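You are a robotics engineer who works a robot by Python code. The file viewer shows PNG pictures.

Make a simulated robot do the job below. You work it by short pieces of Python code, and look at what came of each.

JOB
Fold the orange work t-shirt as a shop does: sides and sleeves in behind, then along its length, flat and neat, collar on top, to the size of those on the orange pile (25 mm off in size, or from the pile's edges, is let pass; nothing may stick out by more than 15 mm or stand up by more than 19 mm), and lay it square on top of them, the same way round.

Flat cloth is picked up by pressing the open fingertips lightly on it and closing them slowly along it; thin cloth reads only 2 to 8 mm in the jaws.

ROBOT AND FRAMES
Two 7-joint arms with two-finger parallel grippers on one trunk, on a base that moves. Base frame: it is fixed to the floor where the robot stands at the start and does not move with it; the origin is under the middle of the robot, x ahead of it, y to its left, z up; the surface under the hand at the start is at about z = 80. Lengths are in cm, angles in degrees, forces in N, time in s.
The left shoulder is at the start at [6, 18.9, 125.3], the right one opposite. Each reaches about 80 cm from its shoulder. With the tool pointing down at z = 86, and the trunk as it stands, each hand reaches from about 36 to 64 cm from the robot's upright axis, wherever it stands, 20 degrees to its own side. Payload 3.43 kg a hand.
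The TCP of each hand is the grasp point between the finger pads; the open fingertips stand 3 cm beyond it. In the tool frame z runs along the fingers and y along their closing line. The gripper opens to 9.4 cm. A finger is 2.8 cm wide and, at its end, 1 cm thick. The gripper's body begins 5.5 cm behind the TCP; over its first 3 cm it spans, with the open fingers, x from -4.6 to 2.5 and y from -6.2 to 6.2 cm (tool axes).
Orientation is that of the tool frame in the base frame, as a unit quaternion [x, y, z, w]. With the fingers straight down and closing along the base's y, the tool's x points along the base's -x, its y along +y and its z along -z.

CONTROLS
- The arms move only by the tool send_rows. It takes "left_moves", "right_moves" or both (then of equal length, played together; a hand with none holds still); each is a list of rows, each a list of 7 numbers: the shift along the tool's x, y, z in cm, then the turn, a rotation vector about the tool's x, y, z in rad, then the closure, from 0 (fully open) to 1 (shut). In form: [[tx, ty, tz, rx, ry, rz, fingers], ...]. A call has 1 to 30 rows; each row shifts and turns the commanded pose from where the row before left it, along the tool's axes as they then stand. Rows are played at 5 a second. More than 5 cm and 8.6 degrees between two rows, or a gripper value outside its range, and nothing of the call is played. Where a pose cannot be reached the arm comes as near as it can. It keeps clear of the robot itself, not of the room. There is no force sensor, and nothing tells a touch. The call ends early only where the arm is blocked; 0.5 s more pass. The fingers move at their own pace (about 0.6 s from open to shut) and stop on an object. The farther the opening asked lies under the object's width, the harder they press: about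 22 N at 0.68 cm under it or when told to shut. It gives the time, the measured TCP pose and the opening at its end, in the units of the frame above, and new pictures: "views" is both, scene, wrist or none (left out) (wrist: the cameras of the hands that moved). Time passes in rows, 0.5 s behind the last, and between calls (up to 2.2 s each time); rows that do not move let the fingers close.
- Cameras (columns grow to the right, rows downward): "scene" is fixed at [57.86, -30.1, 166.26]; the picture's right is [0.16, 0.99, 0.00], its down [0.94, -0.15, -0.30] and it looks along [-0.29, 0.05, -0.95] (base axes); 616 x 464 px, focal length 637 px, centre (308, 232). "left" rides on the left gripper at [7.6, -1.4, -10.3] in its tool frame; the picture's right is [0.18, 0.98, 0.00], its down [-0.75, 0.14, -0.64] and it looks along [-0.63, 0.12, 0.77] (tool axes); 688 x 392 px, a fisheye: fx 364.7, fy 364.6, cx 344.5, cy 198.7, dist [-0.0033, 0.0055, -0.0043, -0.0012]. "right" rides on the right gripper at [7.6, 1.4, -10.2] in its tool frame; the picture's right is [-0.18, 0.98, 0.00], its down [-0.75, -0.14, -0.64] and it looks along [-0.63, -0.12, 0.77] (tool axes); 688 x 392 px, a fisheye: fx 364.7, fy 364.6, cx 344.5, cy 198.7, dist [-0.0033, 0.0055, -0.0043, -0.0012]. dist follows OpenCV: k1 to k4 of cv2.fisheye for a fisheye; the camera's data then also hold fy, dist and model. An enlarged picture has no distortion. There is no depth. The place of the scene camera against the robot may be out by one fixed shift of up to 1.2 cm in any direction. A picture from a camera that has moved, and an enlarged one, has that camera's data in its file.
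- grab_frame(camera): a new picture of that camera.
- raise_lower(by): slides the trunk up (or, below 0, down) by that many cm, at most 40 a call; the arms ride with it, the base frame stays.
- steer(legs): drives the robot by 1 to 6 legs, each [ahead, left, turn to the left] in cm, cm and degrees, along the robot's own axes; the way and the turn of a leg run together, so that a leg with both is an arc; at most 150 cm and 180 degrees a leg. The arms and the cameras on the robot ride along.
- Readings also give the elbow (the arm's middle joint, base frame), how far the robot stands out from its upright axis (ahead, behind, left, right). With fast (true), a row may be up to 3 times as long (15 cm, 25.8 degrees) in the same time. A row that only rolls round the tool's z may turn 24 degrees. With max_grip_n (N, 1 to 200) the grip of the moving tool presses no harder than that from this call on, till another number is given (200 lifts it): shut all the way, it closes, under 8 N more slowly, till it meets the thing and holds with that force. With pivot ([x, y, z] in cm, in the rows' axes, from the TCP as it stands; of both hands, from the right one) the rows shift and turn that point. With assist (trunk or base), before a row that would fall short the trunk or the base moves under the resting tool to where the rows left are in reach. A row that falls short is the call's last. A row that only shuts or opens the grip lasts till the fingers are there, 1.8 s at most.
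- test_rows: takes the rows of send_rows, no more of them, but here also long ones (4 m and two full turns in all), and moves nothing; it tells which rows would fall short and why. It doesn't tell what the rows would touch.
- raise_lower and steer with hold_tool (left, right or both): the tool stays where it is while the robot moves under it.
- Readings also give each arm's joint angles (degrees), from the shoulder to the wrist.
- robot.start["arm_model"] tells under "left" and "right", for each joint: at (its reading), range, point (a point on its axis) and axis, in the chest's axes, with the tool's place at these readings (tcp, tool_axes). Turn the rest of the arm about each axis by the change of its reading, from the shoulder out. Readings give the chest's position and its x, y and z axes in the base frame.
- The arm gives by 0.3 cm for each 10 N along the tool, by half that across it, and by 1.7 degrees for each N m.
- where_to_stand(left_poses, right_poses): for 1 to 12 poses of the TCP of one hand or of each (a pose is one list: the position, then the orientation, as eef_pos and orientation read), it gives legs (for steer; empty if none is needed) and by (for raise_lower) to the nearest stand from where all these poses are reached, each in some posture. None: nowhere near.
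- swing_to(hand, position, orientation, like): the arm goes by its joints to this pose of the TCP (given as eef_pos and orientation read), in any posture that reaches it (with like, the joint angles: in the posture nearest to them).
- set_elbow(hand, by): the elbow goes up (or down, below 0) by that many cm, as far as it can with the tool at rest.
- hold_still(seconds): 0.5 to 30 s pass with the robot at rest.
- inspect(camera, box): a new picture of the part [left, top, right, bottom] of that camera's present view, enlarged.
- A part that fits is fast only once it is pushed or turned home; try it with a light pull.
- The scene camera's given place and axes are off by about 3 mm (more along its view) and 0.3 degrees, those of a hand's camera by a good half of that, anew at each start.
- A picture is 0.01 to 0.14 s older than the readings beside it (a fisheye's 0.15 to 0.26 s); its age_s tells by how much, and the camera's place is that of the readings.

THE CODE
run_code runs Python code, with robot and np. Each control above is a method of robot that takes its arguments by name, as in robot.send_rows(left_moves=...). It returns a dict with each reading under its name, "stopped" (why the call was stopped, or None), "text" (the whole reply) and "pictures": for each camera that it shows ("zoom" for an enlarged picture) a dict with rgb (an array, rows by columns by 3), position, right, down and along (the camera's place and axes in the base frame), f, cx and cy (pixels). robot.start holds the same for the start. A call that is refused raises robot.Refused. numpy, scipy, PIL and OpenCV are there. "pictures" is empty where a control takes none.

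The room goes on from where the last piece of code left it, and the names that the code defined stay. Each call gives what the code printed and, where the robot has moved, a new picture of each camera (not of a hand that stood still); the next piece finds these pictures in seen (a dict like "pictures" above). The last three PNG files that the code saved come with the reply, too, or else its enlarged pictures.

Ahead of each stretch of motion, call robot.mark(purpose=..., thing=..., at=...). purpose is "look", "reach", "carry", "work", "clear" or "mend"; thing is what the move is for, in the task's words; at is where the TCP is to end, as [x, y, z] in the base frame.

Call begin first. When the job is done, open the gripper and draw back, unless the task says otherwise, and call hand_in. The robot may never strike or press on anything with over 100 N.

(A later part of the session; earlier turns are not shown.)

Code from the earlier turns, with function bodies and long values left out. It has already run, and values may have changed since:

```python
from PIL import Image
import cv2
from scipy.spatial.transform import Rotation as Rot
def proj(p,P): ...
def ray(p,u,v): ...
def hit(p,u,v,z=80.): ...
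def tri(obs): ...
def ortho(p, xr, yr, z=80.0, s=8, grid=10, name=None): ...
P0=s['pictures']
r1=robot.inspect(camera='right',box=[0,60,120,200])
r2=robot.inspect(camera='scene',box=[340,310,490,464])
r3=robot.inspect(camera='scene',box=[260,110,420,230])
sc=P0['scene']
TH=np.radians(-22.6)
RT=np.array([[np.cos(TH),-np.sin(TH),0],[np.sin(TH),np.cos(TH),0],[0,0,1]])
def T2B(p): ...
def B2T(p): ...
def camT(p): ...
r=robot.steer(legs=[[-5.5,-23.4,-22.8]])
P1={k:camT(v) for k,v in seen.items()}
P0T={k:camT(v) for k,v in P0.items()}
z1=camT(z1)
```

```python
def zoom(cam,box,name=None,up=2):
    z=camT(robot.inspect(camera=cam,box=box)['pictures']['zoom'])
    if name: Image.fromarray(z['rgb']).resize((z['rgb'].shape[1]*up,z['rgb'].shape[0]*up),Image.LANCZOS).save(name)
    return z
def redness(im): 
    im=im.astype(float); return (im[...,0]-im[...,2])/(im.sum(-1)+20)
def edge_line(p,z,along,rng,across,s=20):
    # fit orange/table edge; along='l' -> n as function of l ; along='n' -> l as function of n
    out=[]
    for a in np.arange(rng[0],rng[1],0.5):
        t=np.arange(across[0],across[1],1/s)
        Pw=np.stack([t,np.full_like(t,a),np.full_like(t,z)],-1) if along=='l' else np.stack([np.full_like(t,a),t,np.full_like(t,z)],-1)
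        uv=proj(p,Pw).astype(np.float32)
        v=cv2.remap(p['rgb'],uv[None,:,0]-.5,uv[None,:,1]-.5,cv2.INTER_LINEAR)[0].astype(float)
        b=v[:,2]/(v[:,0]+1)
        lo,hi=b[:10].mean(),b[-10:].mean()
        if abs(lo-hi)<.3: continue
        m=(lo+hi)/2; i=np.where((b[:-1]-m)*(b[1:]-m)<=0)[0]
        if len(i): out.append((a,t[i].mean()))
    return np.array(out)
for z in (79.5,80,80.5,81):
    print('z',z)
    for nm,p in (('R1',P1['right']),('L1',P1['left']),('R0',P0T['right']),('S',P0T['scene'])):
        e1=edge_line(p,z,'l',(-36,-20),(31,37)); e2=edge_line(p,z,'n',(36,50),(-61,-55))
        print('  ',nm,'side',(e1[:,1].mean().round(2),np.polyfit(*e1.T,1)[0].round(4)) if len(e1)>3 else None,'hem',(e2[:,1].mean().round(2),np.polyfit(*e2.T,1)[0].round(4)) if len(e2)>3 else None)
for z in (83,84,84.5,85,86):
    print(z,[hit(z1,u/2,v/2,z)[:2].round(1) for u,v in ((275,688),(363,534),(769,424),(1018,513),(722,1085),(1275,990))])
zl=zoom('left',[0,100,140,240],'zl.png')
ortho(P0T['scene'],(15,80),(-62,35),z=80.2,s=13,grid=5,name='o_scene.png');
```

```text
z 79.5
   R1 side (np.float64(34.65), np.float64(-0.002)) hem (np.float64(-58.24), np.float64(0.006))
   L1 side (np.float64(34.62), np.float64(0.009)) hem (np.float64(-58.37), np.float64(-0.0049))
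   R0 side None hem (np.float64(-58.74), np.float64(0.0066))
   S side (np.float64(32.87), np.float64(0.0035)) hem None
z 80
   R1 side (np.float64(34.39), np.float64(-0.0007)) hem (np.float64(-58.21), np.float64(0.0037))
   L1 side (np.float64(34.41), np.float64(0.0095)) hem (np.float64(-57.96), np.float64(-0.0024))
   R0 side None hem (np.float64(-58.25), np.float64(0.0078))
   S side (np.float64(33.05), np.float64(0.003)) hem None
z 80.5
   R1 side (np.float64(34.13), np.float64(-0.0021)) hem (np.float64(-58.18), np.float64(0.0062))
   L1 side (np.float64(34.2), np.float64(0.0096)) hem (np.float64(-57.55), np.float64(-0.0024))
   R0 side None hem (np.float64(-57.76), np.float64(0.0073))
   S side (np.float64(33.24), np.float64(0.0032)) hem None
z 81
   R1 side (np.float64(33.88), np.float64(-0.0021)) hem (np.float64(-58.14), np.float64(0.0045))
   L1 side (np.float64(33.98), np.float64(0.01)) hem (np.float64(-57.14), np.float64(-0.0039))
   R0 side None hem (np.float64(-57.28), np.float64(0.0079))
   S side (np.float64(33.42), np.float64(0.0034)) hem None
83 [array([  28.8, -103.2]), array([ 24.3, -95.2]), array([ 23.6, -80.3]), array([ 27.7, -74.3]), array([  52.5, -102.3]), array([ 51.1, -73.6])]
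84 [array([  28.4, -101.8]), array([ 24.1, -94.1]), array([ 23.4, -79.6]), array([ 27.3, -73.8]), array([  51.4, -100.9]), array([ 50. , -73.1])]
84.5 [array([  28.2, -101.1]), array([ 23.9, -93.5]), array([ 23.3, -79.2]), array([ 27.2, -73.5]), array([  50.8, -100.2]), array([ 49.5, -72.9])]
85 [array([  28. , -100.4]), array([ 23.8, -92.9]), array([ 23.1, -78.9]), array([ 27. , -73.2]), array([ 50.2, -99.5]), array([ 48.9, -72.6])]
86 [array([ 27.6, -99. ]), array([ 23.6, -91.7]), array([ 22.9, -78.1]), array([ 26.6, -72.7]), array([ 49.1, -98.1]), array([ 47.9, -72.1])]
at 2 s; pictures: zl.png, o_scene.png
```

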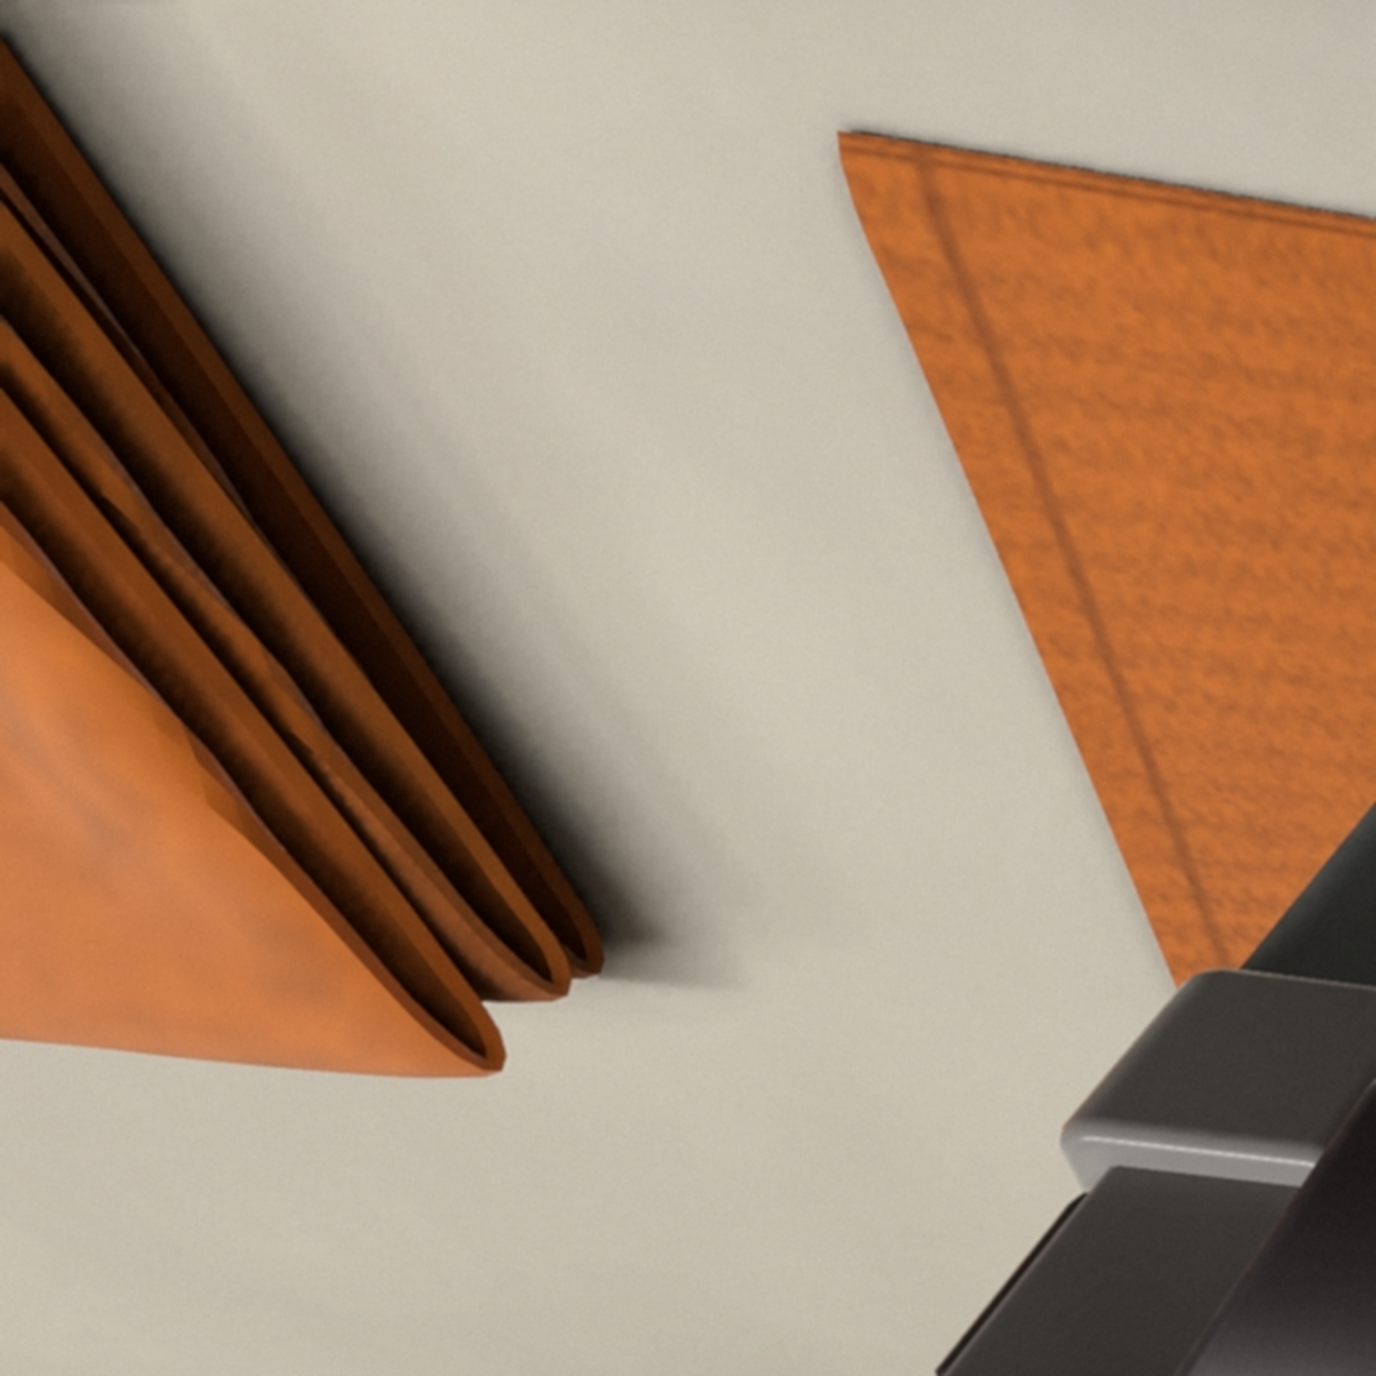

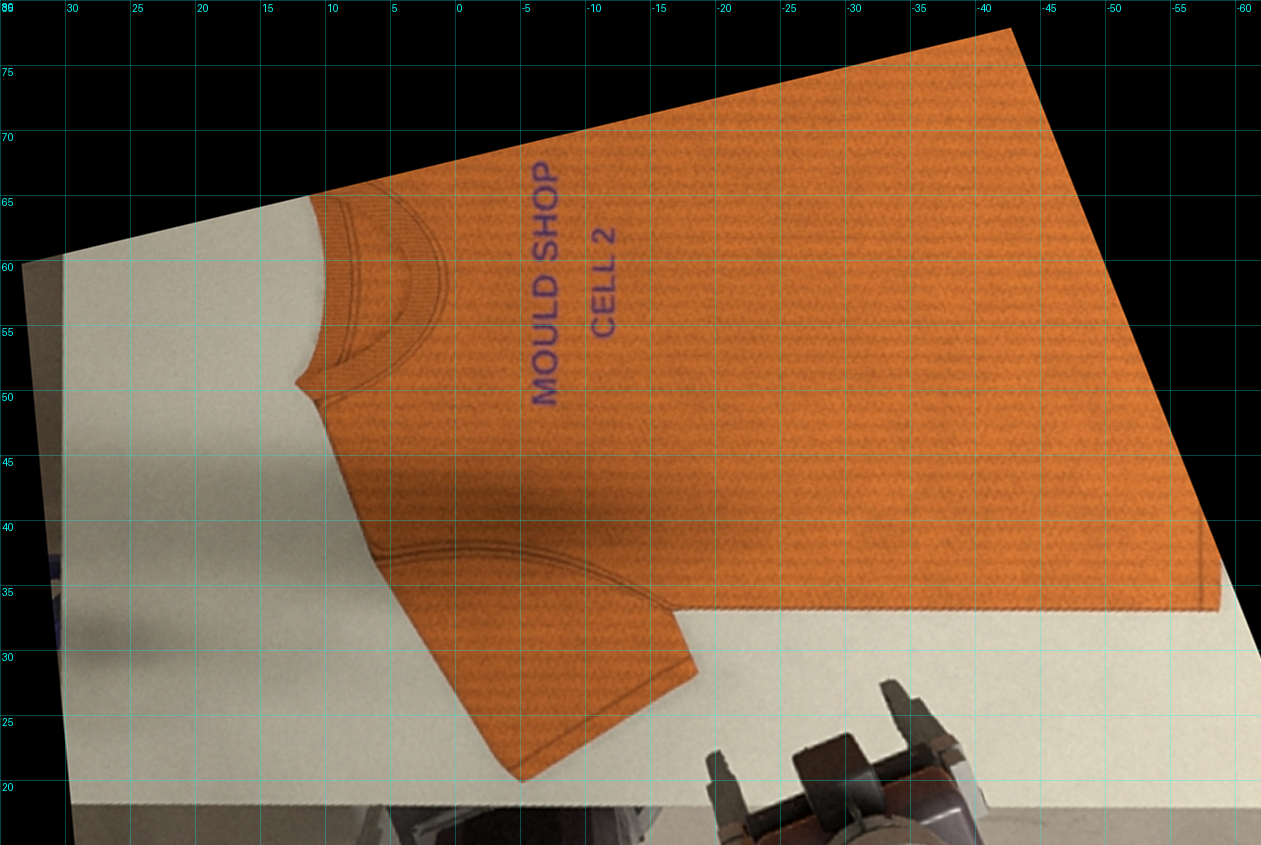

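```python
z0=camT(r1['pictures']['zoom'])
for a,b in (((35,483),(505,1060)),((82,443),(570,985)),((114,442),(602,965))):
    print(tri([(z0,*a),(zl,b[0]/2,b[1]/2)]))
SOFF=np.array([1.3,0.55,0])
def camS(p):
    q=camT(p); q['position']=q['position']+SOFF; return q
AM=robot.start['arm_model']
def fk(hand,q,full=False):
    m=AM[hand]; R=np.eye(3); t=np.zeros(3); pts=[]
    for i in range(7):
        a=np.array(m['axis'][i]); a/=np.linalg.norm(a); p=np.array(m['point'][i])
        pts.append(R@p+t)
        Ri=Rot.from_rotvec(a*np.radians(q[i]-m['at'][i])).as_matrix()
        t=t+R@(p-Ri@p); R=R@Ri
    out=(R@np.array(m['tcp'])+t, R@np.array(m['tool_axes']).T)
    return out+(np.array(pts),) if full else out
from scipy.optimize import least_squares
def ik(hand,p,Rm,q0,w=1e-3):
    lo,hi=np.array(AM[hand]['range']).T
    def f(q):
        a,b=fk(hand,q); return np.r_[a-p,20*Rot.from_matrix(b@Rm.T).as_rotvec(),w*(q-q0)]
    r=least_squares(f,np.clip(q0,lo+1.01,hi-1.01),bounds=(lo+1,hi-1)); return r.x,np.linalg.norm(r.fun[:6])
def toolR(xdir_deg,tilt_axis=None,tilt=0):
    a=np.radians(xdir_deg); x=np.array([np.cos(a),np.sin(a),0]); z=np.array([0,0,-1.]); M=np.stack([x,np.cross(z,x),z],1)
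    if tilt: M=Rot.from_rotvec(np.array(tilt_axis,float)*np.radians(tilt)).as_matrix()@M
    return M
# tilt about +l (0,1,0): positive -> fingers point toward the robot
qL=np.array([20,23,18,120,0,20,-110.])
for base_n,cz in ((-1,125.3),(8,125.3),(8,140),(15,125.3),(15,140)):
    print('base',base_n,cz)
    for nm,(n,l,z,t) in dict(pinch=(45.5,7.5,83,0),top=(57,7.5,110,0),top20=(57,7.5,110,-20),down=(31,7.5,83,-45),far=(59,7.5,83,0),fartop=(35,7.5,110,0),far15=(59,7.5,83,15),far30=(59,7.5,83,30)).items():
        q,e=ik('left',np.array([n-base_n,l+24,z-cz]),toolR(90,(0,1,0),t),qL)
        print('  ',nm,q.round(0),round(e,2))
```

```text
(array([ 61.35561382, -75.77865189,  81.78389175]), [array([ 7.5, -2.2]), array([-5.4,  2.5])])
(array([ 60.14118138, -75.01219277,  79.86441296]), [array([ 6.3, -1.6]), array([-4.6,  1.9])])
(array([ 61.78002701, -76.69832709,  77.54669045]), [array([ 6.1, -1.5]), array([-4.5,  1.8])])
base -1 125.3
   pinch [  17.   72.   13.   78.   -0.   17. -107.] 0.0
   top [  13.   59.  -12.   77.   -0.   54. -103.] 1.19
   top20 [  15.   42.    6.   85.   11.   28. -114.] 0.0
   down [  47.   65.   48.   97.  -34.  -68. -113.] 0.0
   far [  13.  106.  -12.   31.   -0.   54. -103.] 0.41
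   fartop [  22.   18.   13.  119.   -0.   30. -112.] 0.0
   far15 [  12.  102.  -12.   40.   -4.   54. -100.] 4.56
   far30 [ 11.  99. -12.  47.  -6.  54. -98.] 8.91
base 8 125.3
   pinch [  22.   61.   26.   92.   -4.    1. -108.] 0.0
   top [  16.   38.    6.   91.   -0.   45. -106.] 0.0
   top20 [  19.   25.   16.  104.   22.   17. -129.] 0.0
   down [  78.   68.   50.  101.  -51.  -63. -134.] 0.0
   far [  15.   79.    7.   68.   -0.   26. -105.] 0.0
   fartop [  31.    7.   16.  135.   -0.   22. -120.] 0.0
   far15 [  14.   97.  -12.   56.   -5.   54. -101.] 0.1
   far30 [ 13.  95. -12.  61.  -8.  54. -98.] 4.63
base 8 140
   pinch [  22.   94.   16.   69.   -2.    2. -109.] 0.0
   top [  16.   55.   11.   86.   -0.   29. -106.] 0.0
   top20 [  19.   25.   62.   66.   38.   10. -145.] 0.0
   down [  78.  104.   31.   77.  -54.  -58. -127.] 0.0
   far [  16.  125.  -11.   23.   -0.   42. -105.] 0.01
   fartop [  31.   31.   32.  123.    1.   -6. -121.] 0.0
   far15 [  14.  126.  -12.   20.   -4.   54. -101.] 3.29
   far30 [ 13. 121. -12.  31.  -7.  54. -99.] 7.09
base 15 125.3
   pinch [  27.   57.   32.  102.    0.  -11. -117.] 0.0
   top [  19.   27.   10.  107.   -0.   36. -109.] 0.0
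   top20 [  23.    6.   36.  108.   32.   15. -143.] 0.0
   down [ 109.   72.   43.  105.  -67.  -46. -148.] 0.0
   far [  18.   69.   16.   83.   -0.   12. -108.] 0.0
   fartop [  41.   -1.   18.  146.   -0.   17. -131.] 0.0
   far15 [  16.   77.    9.   71.   -7.   37. -100.] 0.0
   far30 [ 15.  93. -12.  71.  -9.  54. -98.] 1.53
base 15 140
   pinch [  27.   90.   24.   77.    0.  -11. -117.] 0.0
   top [  19.   45.   18.  100.   -0.   17. -109.] 0.0
   top20 [ 23.  43.  18. 115. -28. -17. -85.] 0.0
   down [ 109.  107.   25.   80.  -75.  -44. -137.] 0.0
   far [  18.  101.    7.   56.   -0.   15. -108.] 0.0
   fartop [  42.   26.   40.  130.    0.  -16. -132.] 0.0
   far15 [  16.  117.   -5.   35.   -6.   48. -102.] 0.0
   far30 [ 15. 120. -12.  39.  -9.  54. -99.] 3.6
at 2 s; pictures: none, as the robot has not moved
```

```python
from scipy.spatial.transform import Slerp
H=('left','right')
cmd={};grip={'left':0.,'right':0.};last=None
def meas(r,h): return B2T(r[h+'_eef_pos']), RT.T@Rot.from_quat(r[h+'_orientation']).as_matrix()
def sync(r,hands=H):
    global last; last=r
    for h in hands: cmd[h]=meas(r,h)
def clo(w): return float(np.clip(1-w/9.4,0,1))
def mkrows(h,poses):
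    p,R=cmd[h]; rows=[]
    for (p2,R2,g) in poses:
        rows.append([*map(float,R.T@(np.array(p2)-p)),*map(float,Rot.from_matrix(R.T@R2).as_rotvec()),float(g)]); p,R=np.array(p2,float),R2
    return rows
def ease(n):
    t=np.arange(1,n+1)/n; return 0.5*t+0.5*(3*t**2-2*t**3)
def line(a,b,n,g0,g1=None,ez=True):
    ts=ease(n) if ez else np.arange(1,n+1)/n
    sl=Slerp([0,1],Rot.from_matrix([a[1],b[1]])); g1=g0 if g1 is None else g1
    return [(np.array(a[0])*(1-t)+np.array(b[0])*t, sl(min(t,1)).as_matrix(), g1) for t in ts]
def show(r):
    for h in H:
        p,R=meas(r,h)
        print(h,'pos',p.round(2),'err',(p-cmd[h][0]).round(2),'rot err',np.degrees(Rot.from_matrix(R@cmd[h][1].T).as_rotvec()).round(1),'open',r[h+'_opening'],'q',r[h+'_joint angles'])
    print('stopped',r['stopped'],'clock',r['clock'],'chest',B2T(r['chest position']).round(1))
def test(L=None,R=None):
    kw={}
    if L: kw['left_moves']=mkrows('left',L)
    if R: kw['right_moves']=mkrows('right',R)
    return robot.test_rows(**kw)['text']
def play(L=None,R=None,quiet=False,**kw):
    global last
    if L: kw['left_moves']=mkrows('left',L)
    if R: kw['right_moves']=mkrows('right',R)
    r=robot.send_rows(**kw); last=r
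    for h,X in (('left',L),('right',R)):
        if X: cmd[h]=(np.array(X[-1][0],float),X[-1][1]); grip[h]=X[-1][2]
    if not quiet: show(r)
    if r['stopped']: print(r['text'])
    return r
def mark(purpose,thing,at): robot.mark(purpose=purpose,thing=thing,at=T2B(at).round(1).tolist())
SH='orange work t-shirt'
mark('reach',SH,[45.7,-56.3,83])
r=robot.steer(legs=[[10,0,0.4]]); sync(r); show(r); print(r['robot x, y, heading'],r['stands out'])
R2=camT(robot.grab_frame(camera='right')['pictures']['right']); z2=zoom('right',[20,0,320,300],'z2.png')
L=line(cmd['left'],([41,-12,104],toolR(150)),7,0,clo(5.4)); R=line(cmd['right'],([41,-57,106],toolR(180)),7,0,clo(5.4))
print(test(L,R))
r=play(L,R)
z3=zoom('right',[0,0,320,320],'z3.png')
```

```text
left pos [ 37.16 -27.46 104.62] err [0. 0. 0.] rot err [0. 0. 0.] open 9.39 q [-45.1, 23.2, 18.0, 119.5, -0.3, 19.7, 45.5]
right pos [ 33.35 -57.24 106.18] err [0. 0. 0.] rot err [0. 0. 0.] open 9.39 q [37.6, 11.5, 20.1, 136.6, 0.0, 11.9, -38.2]
stopped None clock 4.1 chest [  9.  -24.1 125.3]
[-0.87, -25.44, -22.6] [34.0, 25.0, 28.0, 40.0]
every row is in reach
left pos [ 41.04 -11.9  104.  ] err [0.04 0.1  0.  ] rot err [-0.1  0.   0.3] open 5.4 q [-14.4, 17.7, 22.5, 127.8, 0.6, 11.9, -15.7]
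right pos [ 41.08 -56.86 106.07] err [0.08 0.14 0.07] rot err [-0.2 -0.2 -0.1] open 5.4 q [28.0, 19.0, 17.1, 124.8, -0.3, 18.7, -27.8]
stopped None clock 6.4 chest [  9.1 -24.  125.3]
at 6 s; pictures: scene, right, left, z2.png, z3.png
```

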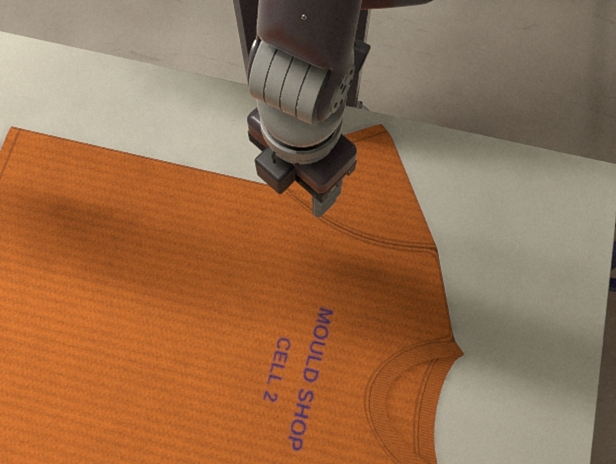

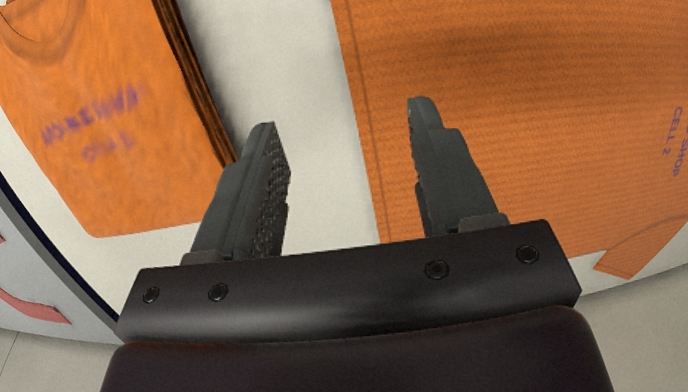

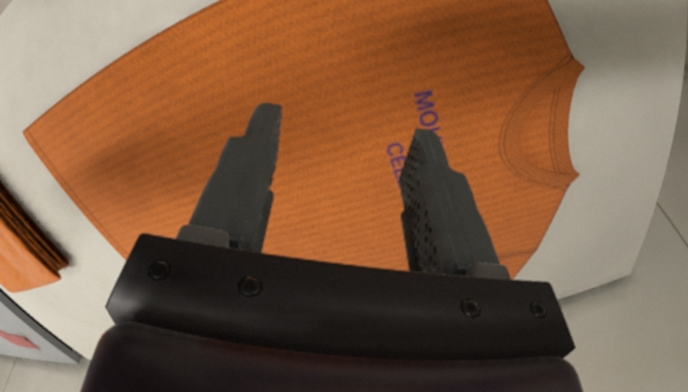

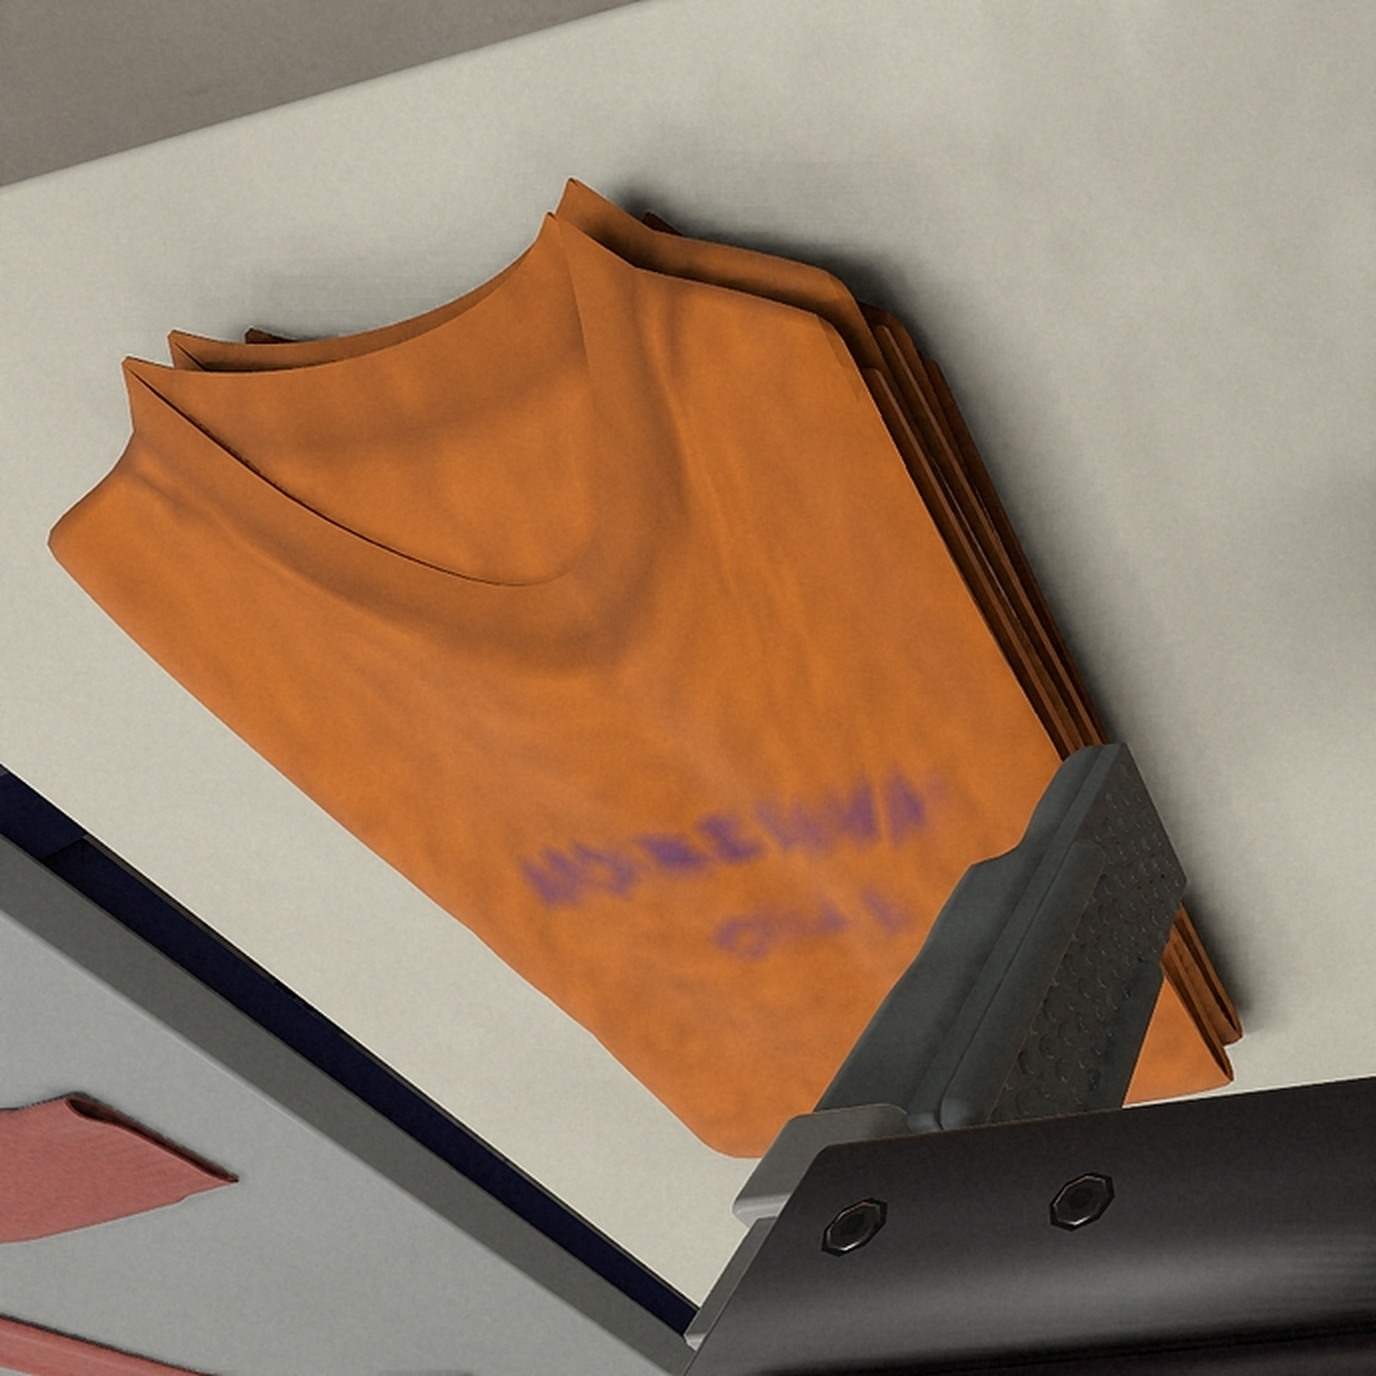

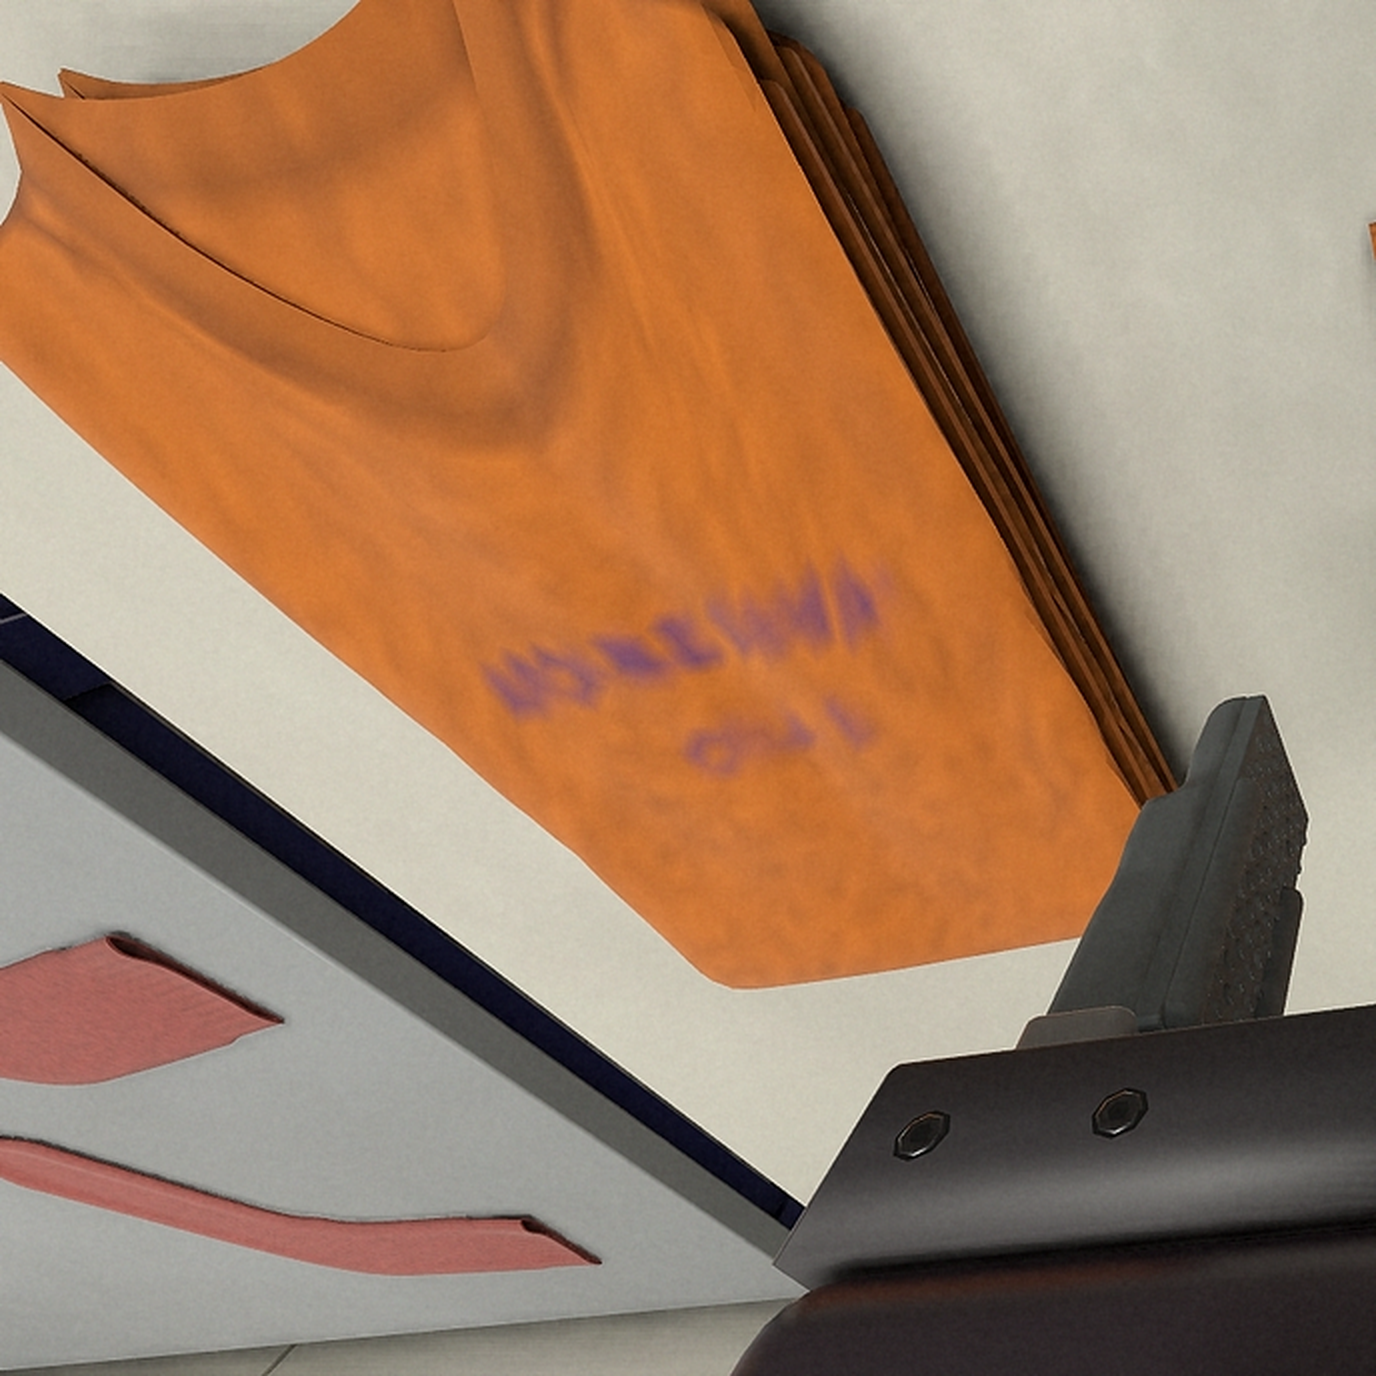

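```python
P3={k:(camS(v) if k=='scene' else camT(v)) for k,v in seen.items()}
def T2(*a): 
    X,e=tri([(p,u/2,v/2) for p,u,v in a]); return X.round(2),e
print('top neck R',T2((z1,363,534),(z2,125,357),(z3,1,82)))
print('mid neck R',T2((z1,394,495),(z2,174,331),(z3,63,69)))
print('bot neck R',T2((z1,451,477),(z2,250,329)))
print('top neck L',T2((z1,769,424),(z2,550,213)))
print('mid neck L',T2((z1,779,378),(z2,572,178)))
print('bot neck L',T2((z1,835,385),(z2,650,213)))
print('sh R',T2((z1,275,688),(z2,49,543)))
print('sh L',T2((z1,1018,513),(z2,822,316)))
print('hem step',T2((z1,1052,542),(z2,876,370),(z3,776,81)))
print('fold L top',T2((z2,1232,1078),(zl,505,1060)))
print('fold L bot',T2((z2,1243,1035),(zl,602,965)))
print('fold R top',T2((z2,722,1155),(z3,725,986)))
print('print',T2((z1,697,950),(z2,548,880),(z3,512,690)))
a=ortho(z2,(15,68),(-108,-66),z=85,s=16,grid=5); b=ortho(z3,(15,68),(-108,-66),z=85,s=16,grid=5)
Image.fromarray(np.hstack([a,b])).save('pile.png')
ortho(P3['left'],(30,100),(-70,35),z=80,s=12,grid=5,name='o_left.png');ortho(P3['right'],(30,102),(-70,20),z=80,s=12,grid=5,name='o_right.png');
```

```text
top neck R (array([ 24.1 , -94.33,  83.83]), [array([-1.2, -0. ]), array([1.2, 1.3]), array([ 0. , -1.2])])
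mid neck R (array([ 23.67, -94.59,  81.8 ]), [array([-1.1,  0.1]), array([0.3, 0.9]), array([ 0.9, -0.9])])
bot neck R (array([ 23.92, -94.22,  79.92]), [array([-0.4, -0.2]), array([0.4, 0.2])])
top neck L (array([ 23.32, -79.46,  84.16]), [array([ 0.1, -0.2]), array([-0.1,  0.2])])
mid neck L (array([ 22.6 , -79.74,  82.18]), [array([ 0.3, -0.3]), array([-0.4,  0.3])])
bot neck L (array([ 23.56, -79.51,  80.13]), [array([ 0.6, -0.4]), array([-0.7,  0.3])])
sh R (array([  27.87, -100.  ,   85.3 ]), [array([-0.9,  0.1]), array([ 1.1, -0. ])])
sh L (array([ 26.7 , -72.81,  85.75]), [array([-0.2, -0. ]), array([0.2, 0. ])])
hem step (array([ 28.26, -72.86,  84.39]), [array([ 1.2, -0.7]), array([-0.4,  0.8]), array([-1.1, -0.4])])
fold L top (array([ 58.69, -72.29,  84.23]), [array([-1.3, -4.2]), array([-0. ,  8.2])])
fold L bot (array([ 58.52, -72.25,  81.16]), [array([-1.9, -6.5]), array([ 0.3, 12.6])])
fold R top (array([  59.8 , -100.09,   84.58]), [array([ 1.2, -0. ]), array([-1.3, -0.1])])
print (array([ 42.4 , -95.46,  84.69]), [array([-1.6,  1.3]), array([ 0.5, -0. ]), array([ 1.4, -1.1])])
at 6 s; pictures: pile.png, o_left.png, o_right.png
```

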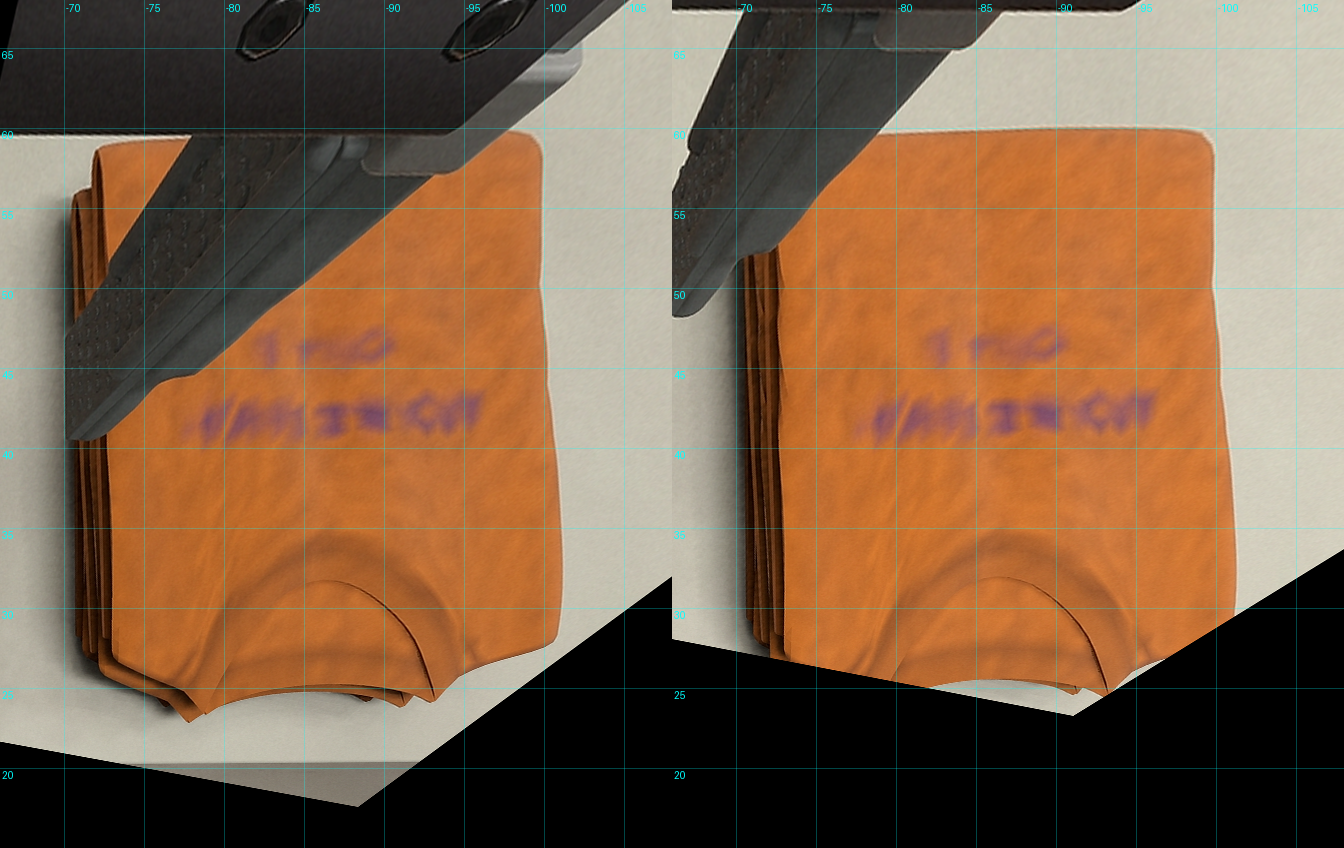

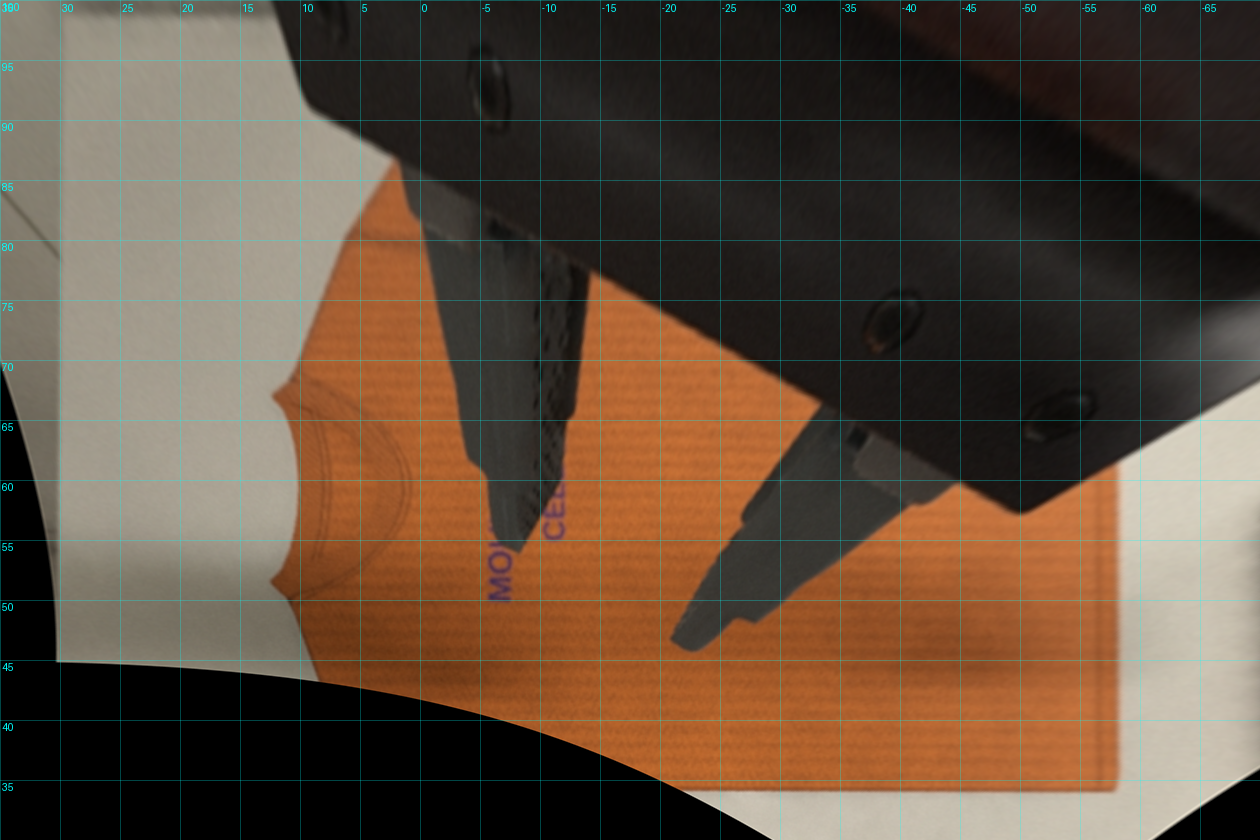

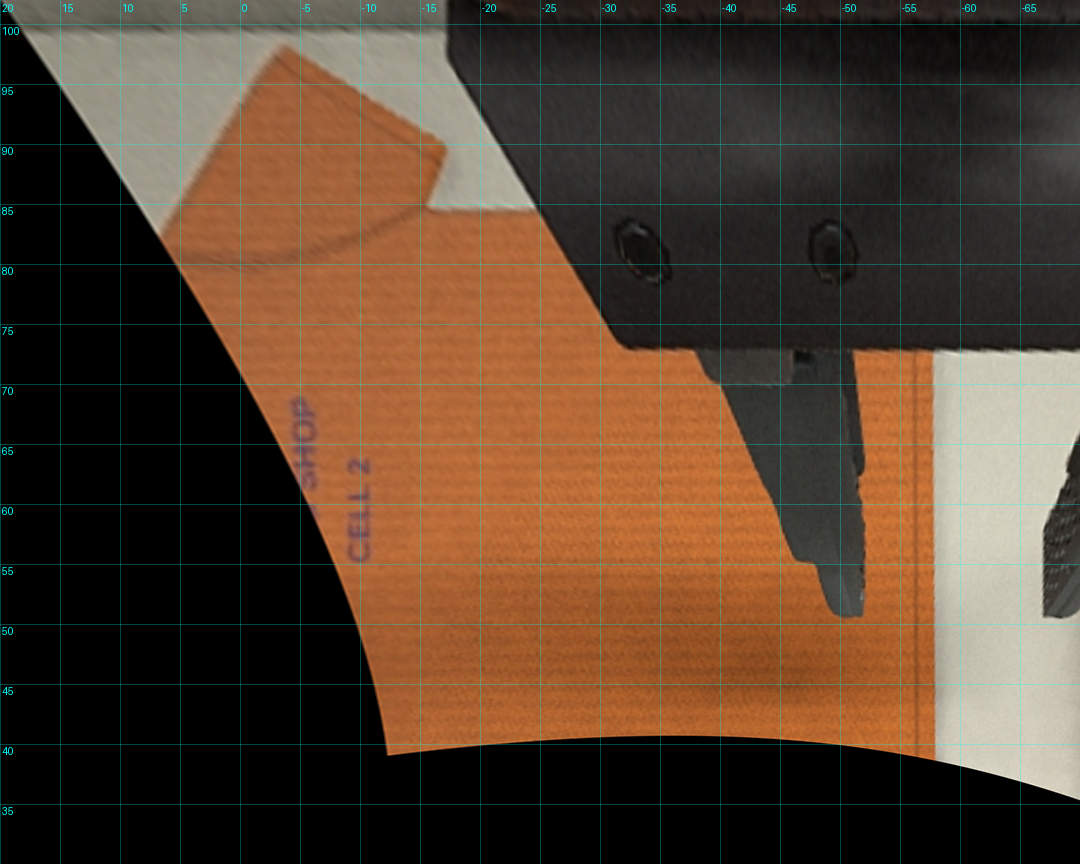

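```python
def bez(a,b,c,n,g):
    # from pose a to pose b, position via control point c
    ts=ease(n); sl=Slerp([0,1],Rot.from_matrix([a[1],b[1]]))
    return [((1-t)**2*np.array(a[0])+2*t*(1-t)*np.array(c)+t*t*np.array(b[0]),sl(min(1,t*1.1)).as_matrix(),g) for t in ts]
G0=clo(5.4)
L=bez(cmd['left'],([45.3,7.2,84.0],toolR(90)),[45.3,7.2,98],15,G0)
R=bez(cmd['right'],([45.3,-56.2,84.0],toolR(270)),[45.3,-56.2,98],15,G0)
print(test(L,R))
mark('reach',SH,[45.3,-56.2,83])
r=play(L,R)
```

```text
every row is in reach
left pos [45.28  7.36 84.01] err [-0.02  0.16  0.01] rot err [-0.1  0.2  0.2] open 5.4 q [22.6, 60.0, 22.7, 99.0, -2.8, -1.5, -109.5]
right pos [ 45.34 -56.17  84.1 ] err [0.04 0.03 0.1 ] rot err [-0.   0.2 -0.1] open 5.4 q [23.6, 57.4, 27.6, 94.8, -6.5, 0.2, -107.2]
stopped None clock 10.5 chest [  9.2 -23.9 125.2]
at 11 s; pictures: scene, right, left
```

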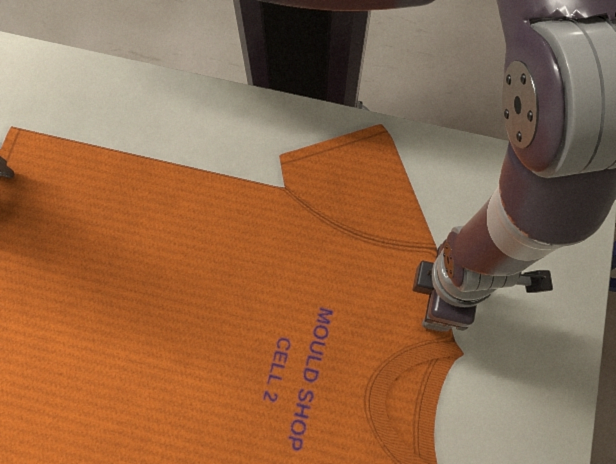

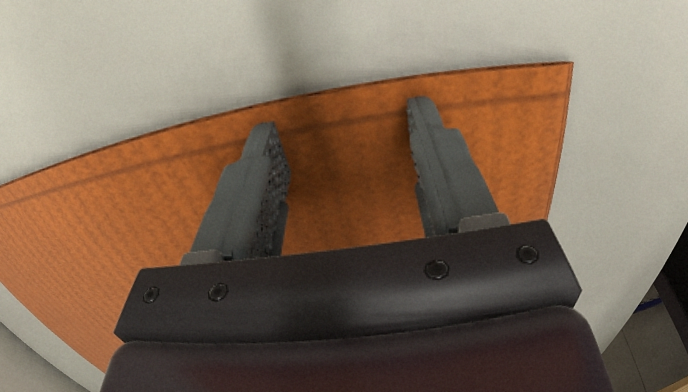

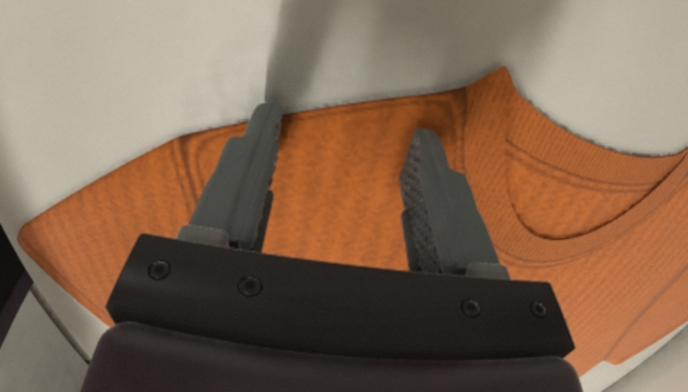

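```python
def cams(): return {k:(camS(v) if k=='scene' else camT(v)) for k,v in seen.items()}
P4=cams()
zr=zoom('right',[400,20,600,160],'z1.png')
a=ortho(P4['left'],(30,62),(-4,18),z=80,s=25,grid=2); b=ortho(P4['right'],(30,62),(-64,-42),z=80,s=25,grid=2)
Image.fromarray(np.hstack([a,b])).save('o.png')
for nm,u,v in (('left',281,103),('left',416,129),('right',275,122),('right',408,97)):
    print(nm,hit(P4[nm],u,v,81.05).round(2))
```

```text
left [42.47  8.57 81.05]
left [48.07  8.43 81.05]
right [ 47.97 -57.51  81.05]
right [ 42.48 -57.61  81.05]
at 11 s; pictures: z1.png, o.png
```

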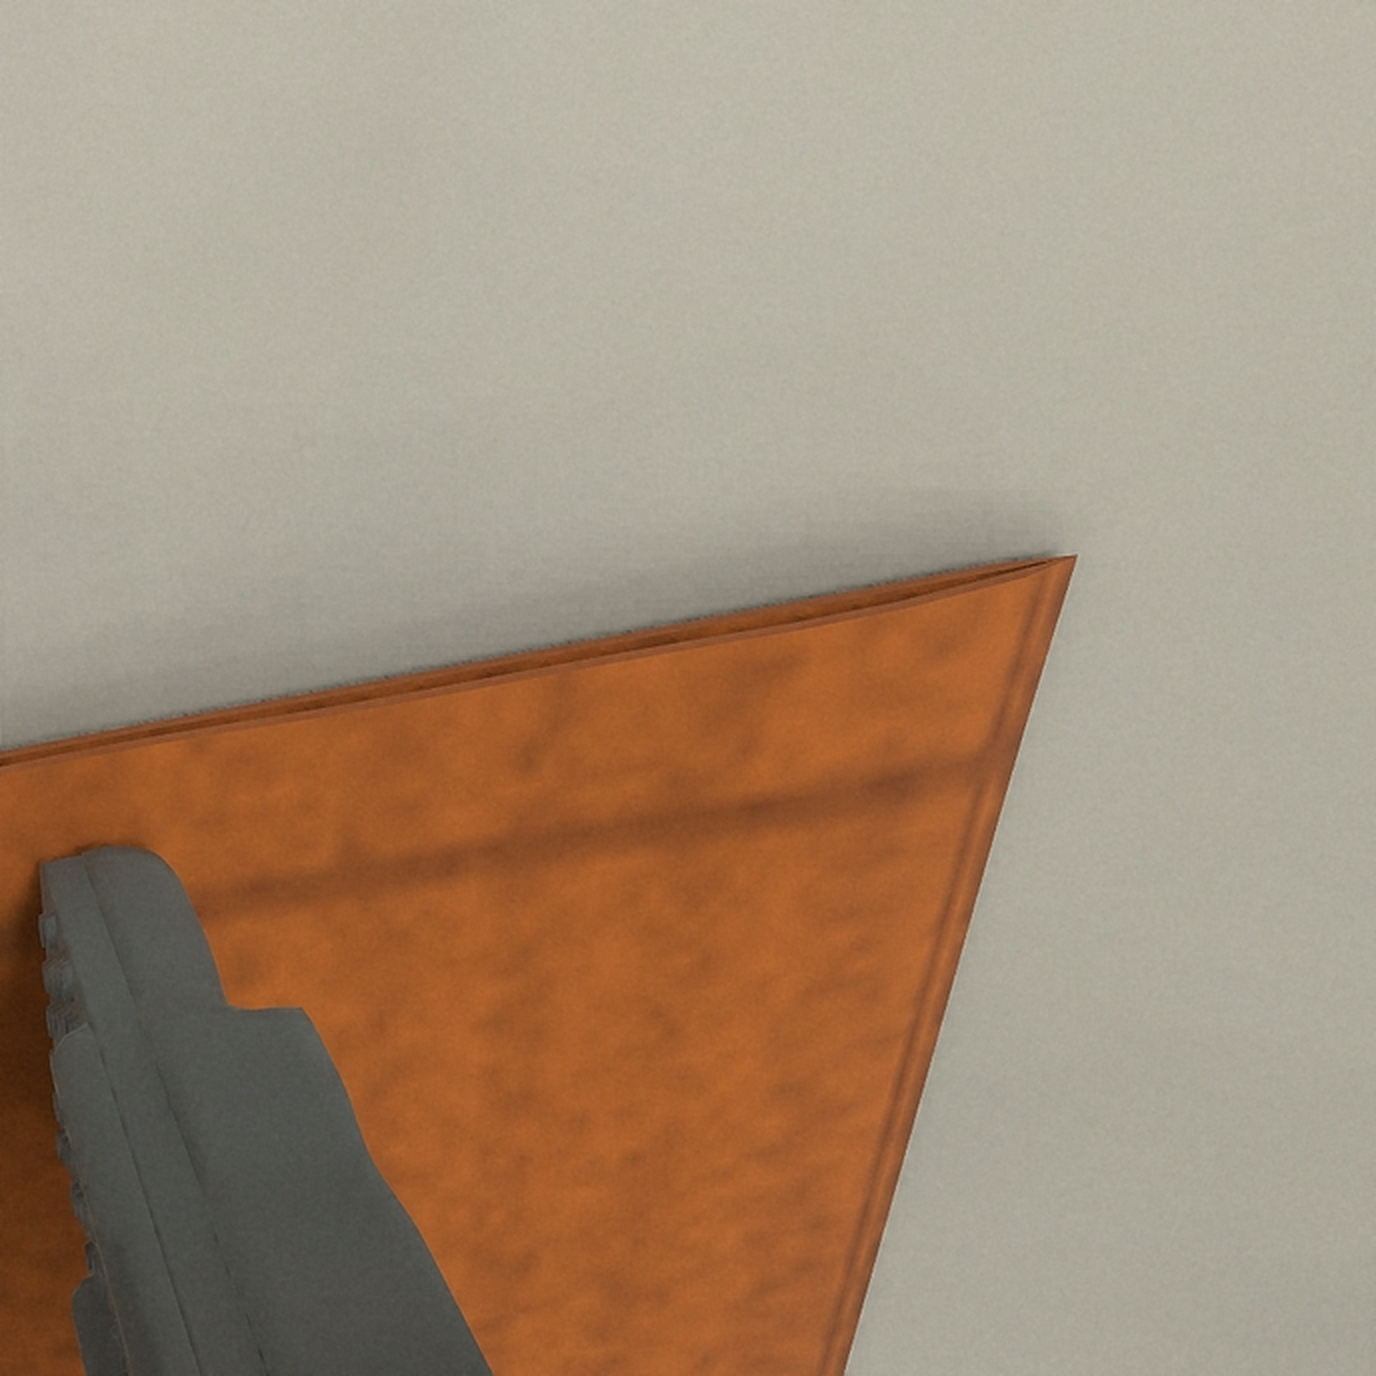

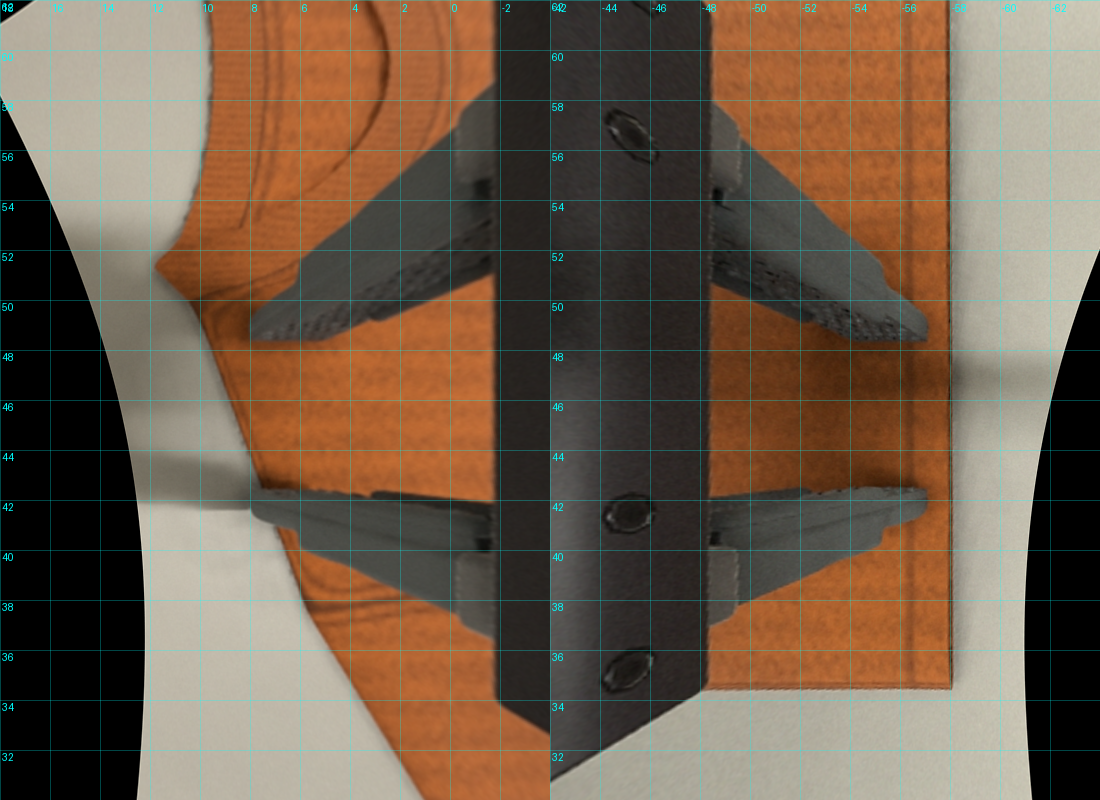

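```python
L=line(cmd['left'],([45.1,6.7,82.85],toolR(90)),4,G0); R=line(cmd['right'],([45.5,-56.3,82.85],toolR(270)),4,G0)
r=play(L,R)
zr=zoom('right',[220,50,460,200],'z1.png',1); zl_=zoom('left',[220,50,460,200],'z2.png',1)
```

```text
left pos [45.15  7.05 83.38] err [0.05 0.35 0.53] rot err [-0.2 -0.   0. ] open 5.4 q [21.9, 61.1, 23.3, 97.6, -0.3, -2.0, -111.4]
right pos [ 45.45 -56.2   83.76] err [-0.05  0.1   0.91] rot err [-0.1  0.1 -0.1] open 5.4 q [23.4, 57.6, 29.2, 91.9, -6.0, 1.4, -107.6]
stopped None clock 11.5 chest [  8.8 -23.8 125.3]
at 12 s; pictures: scene, right, left, z1.png, z2.png
```

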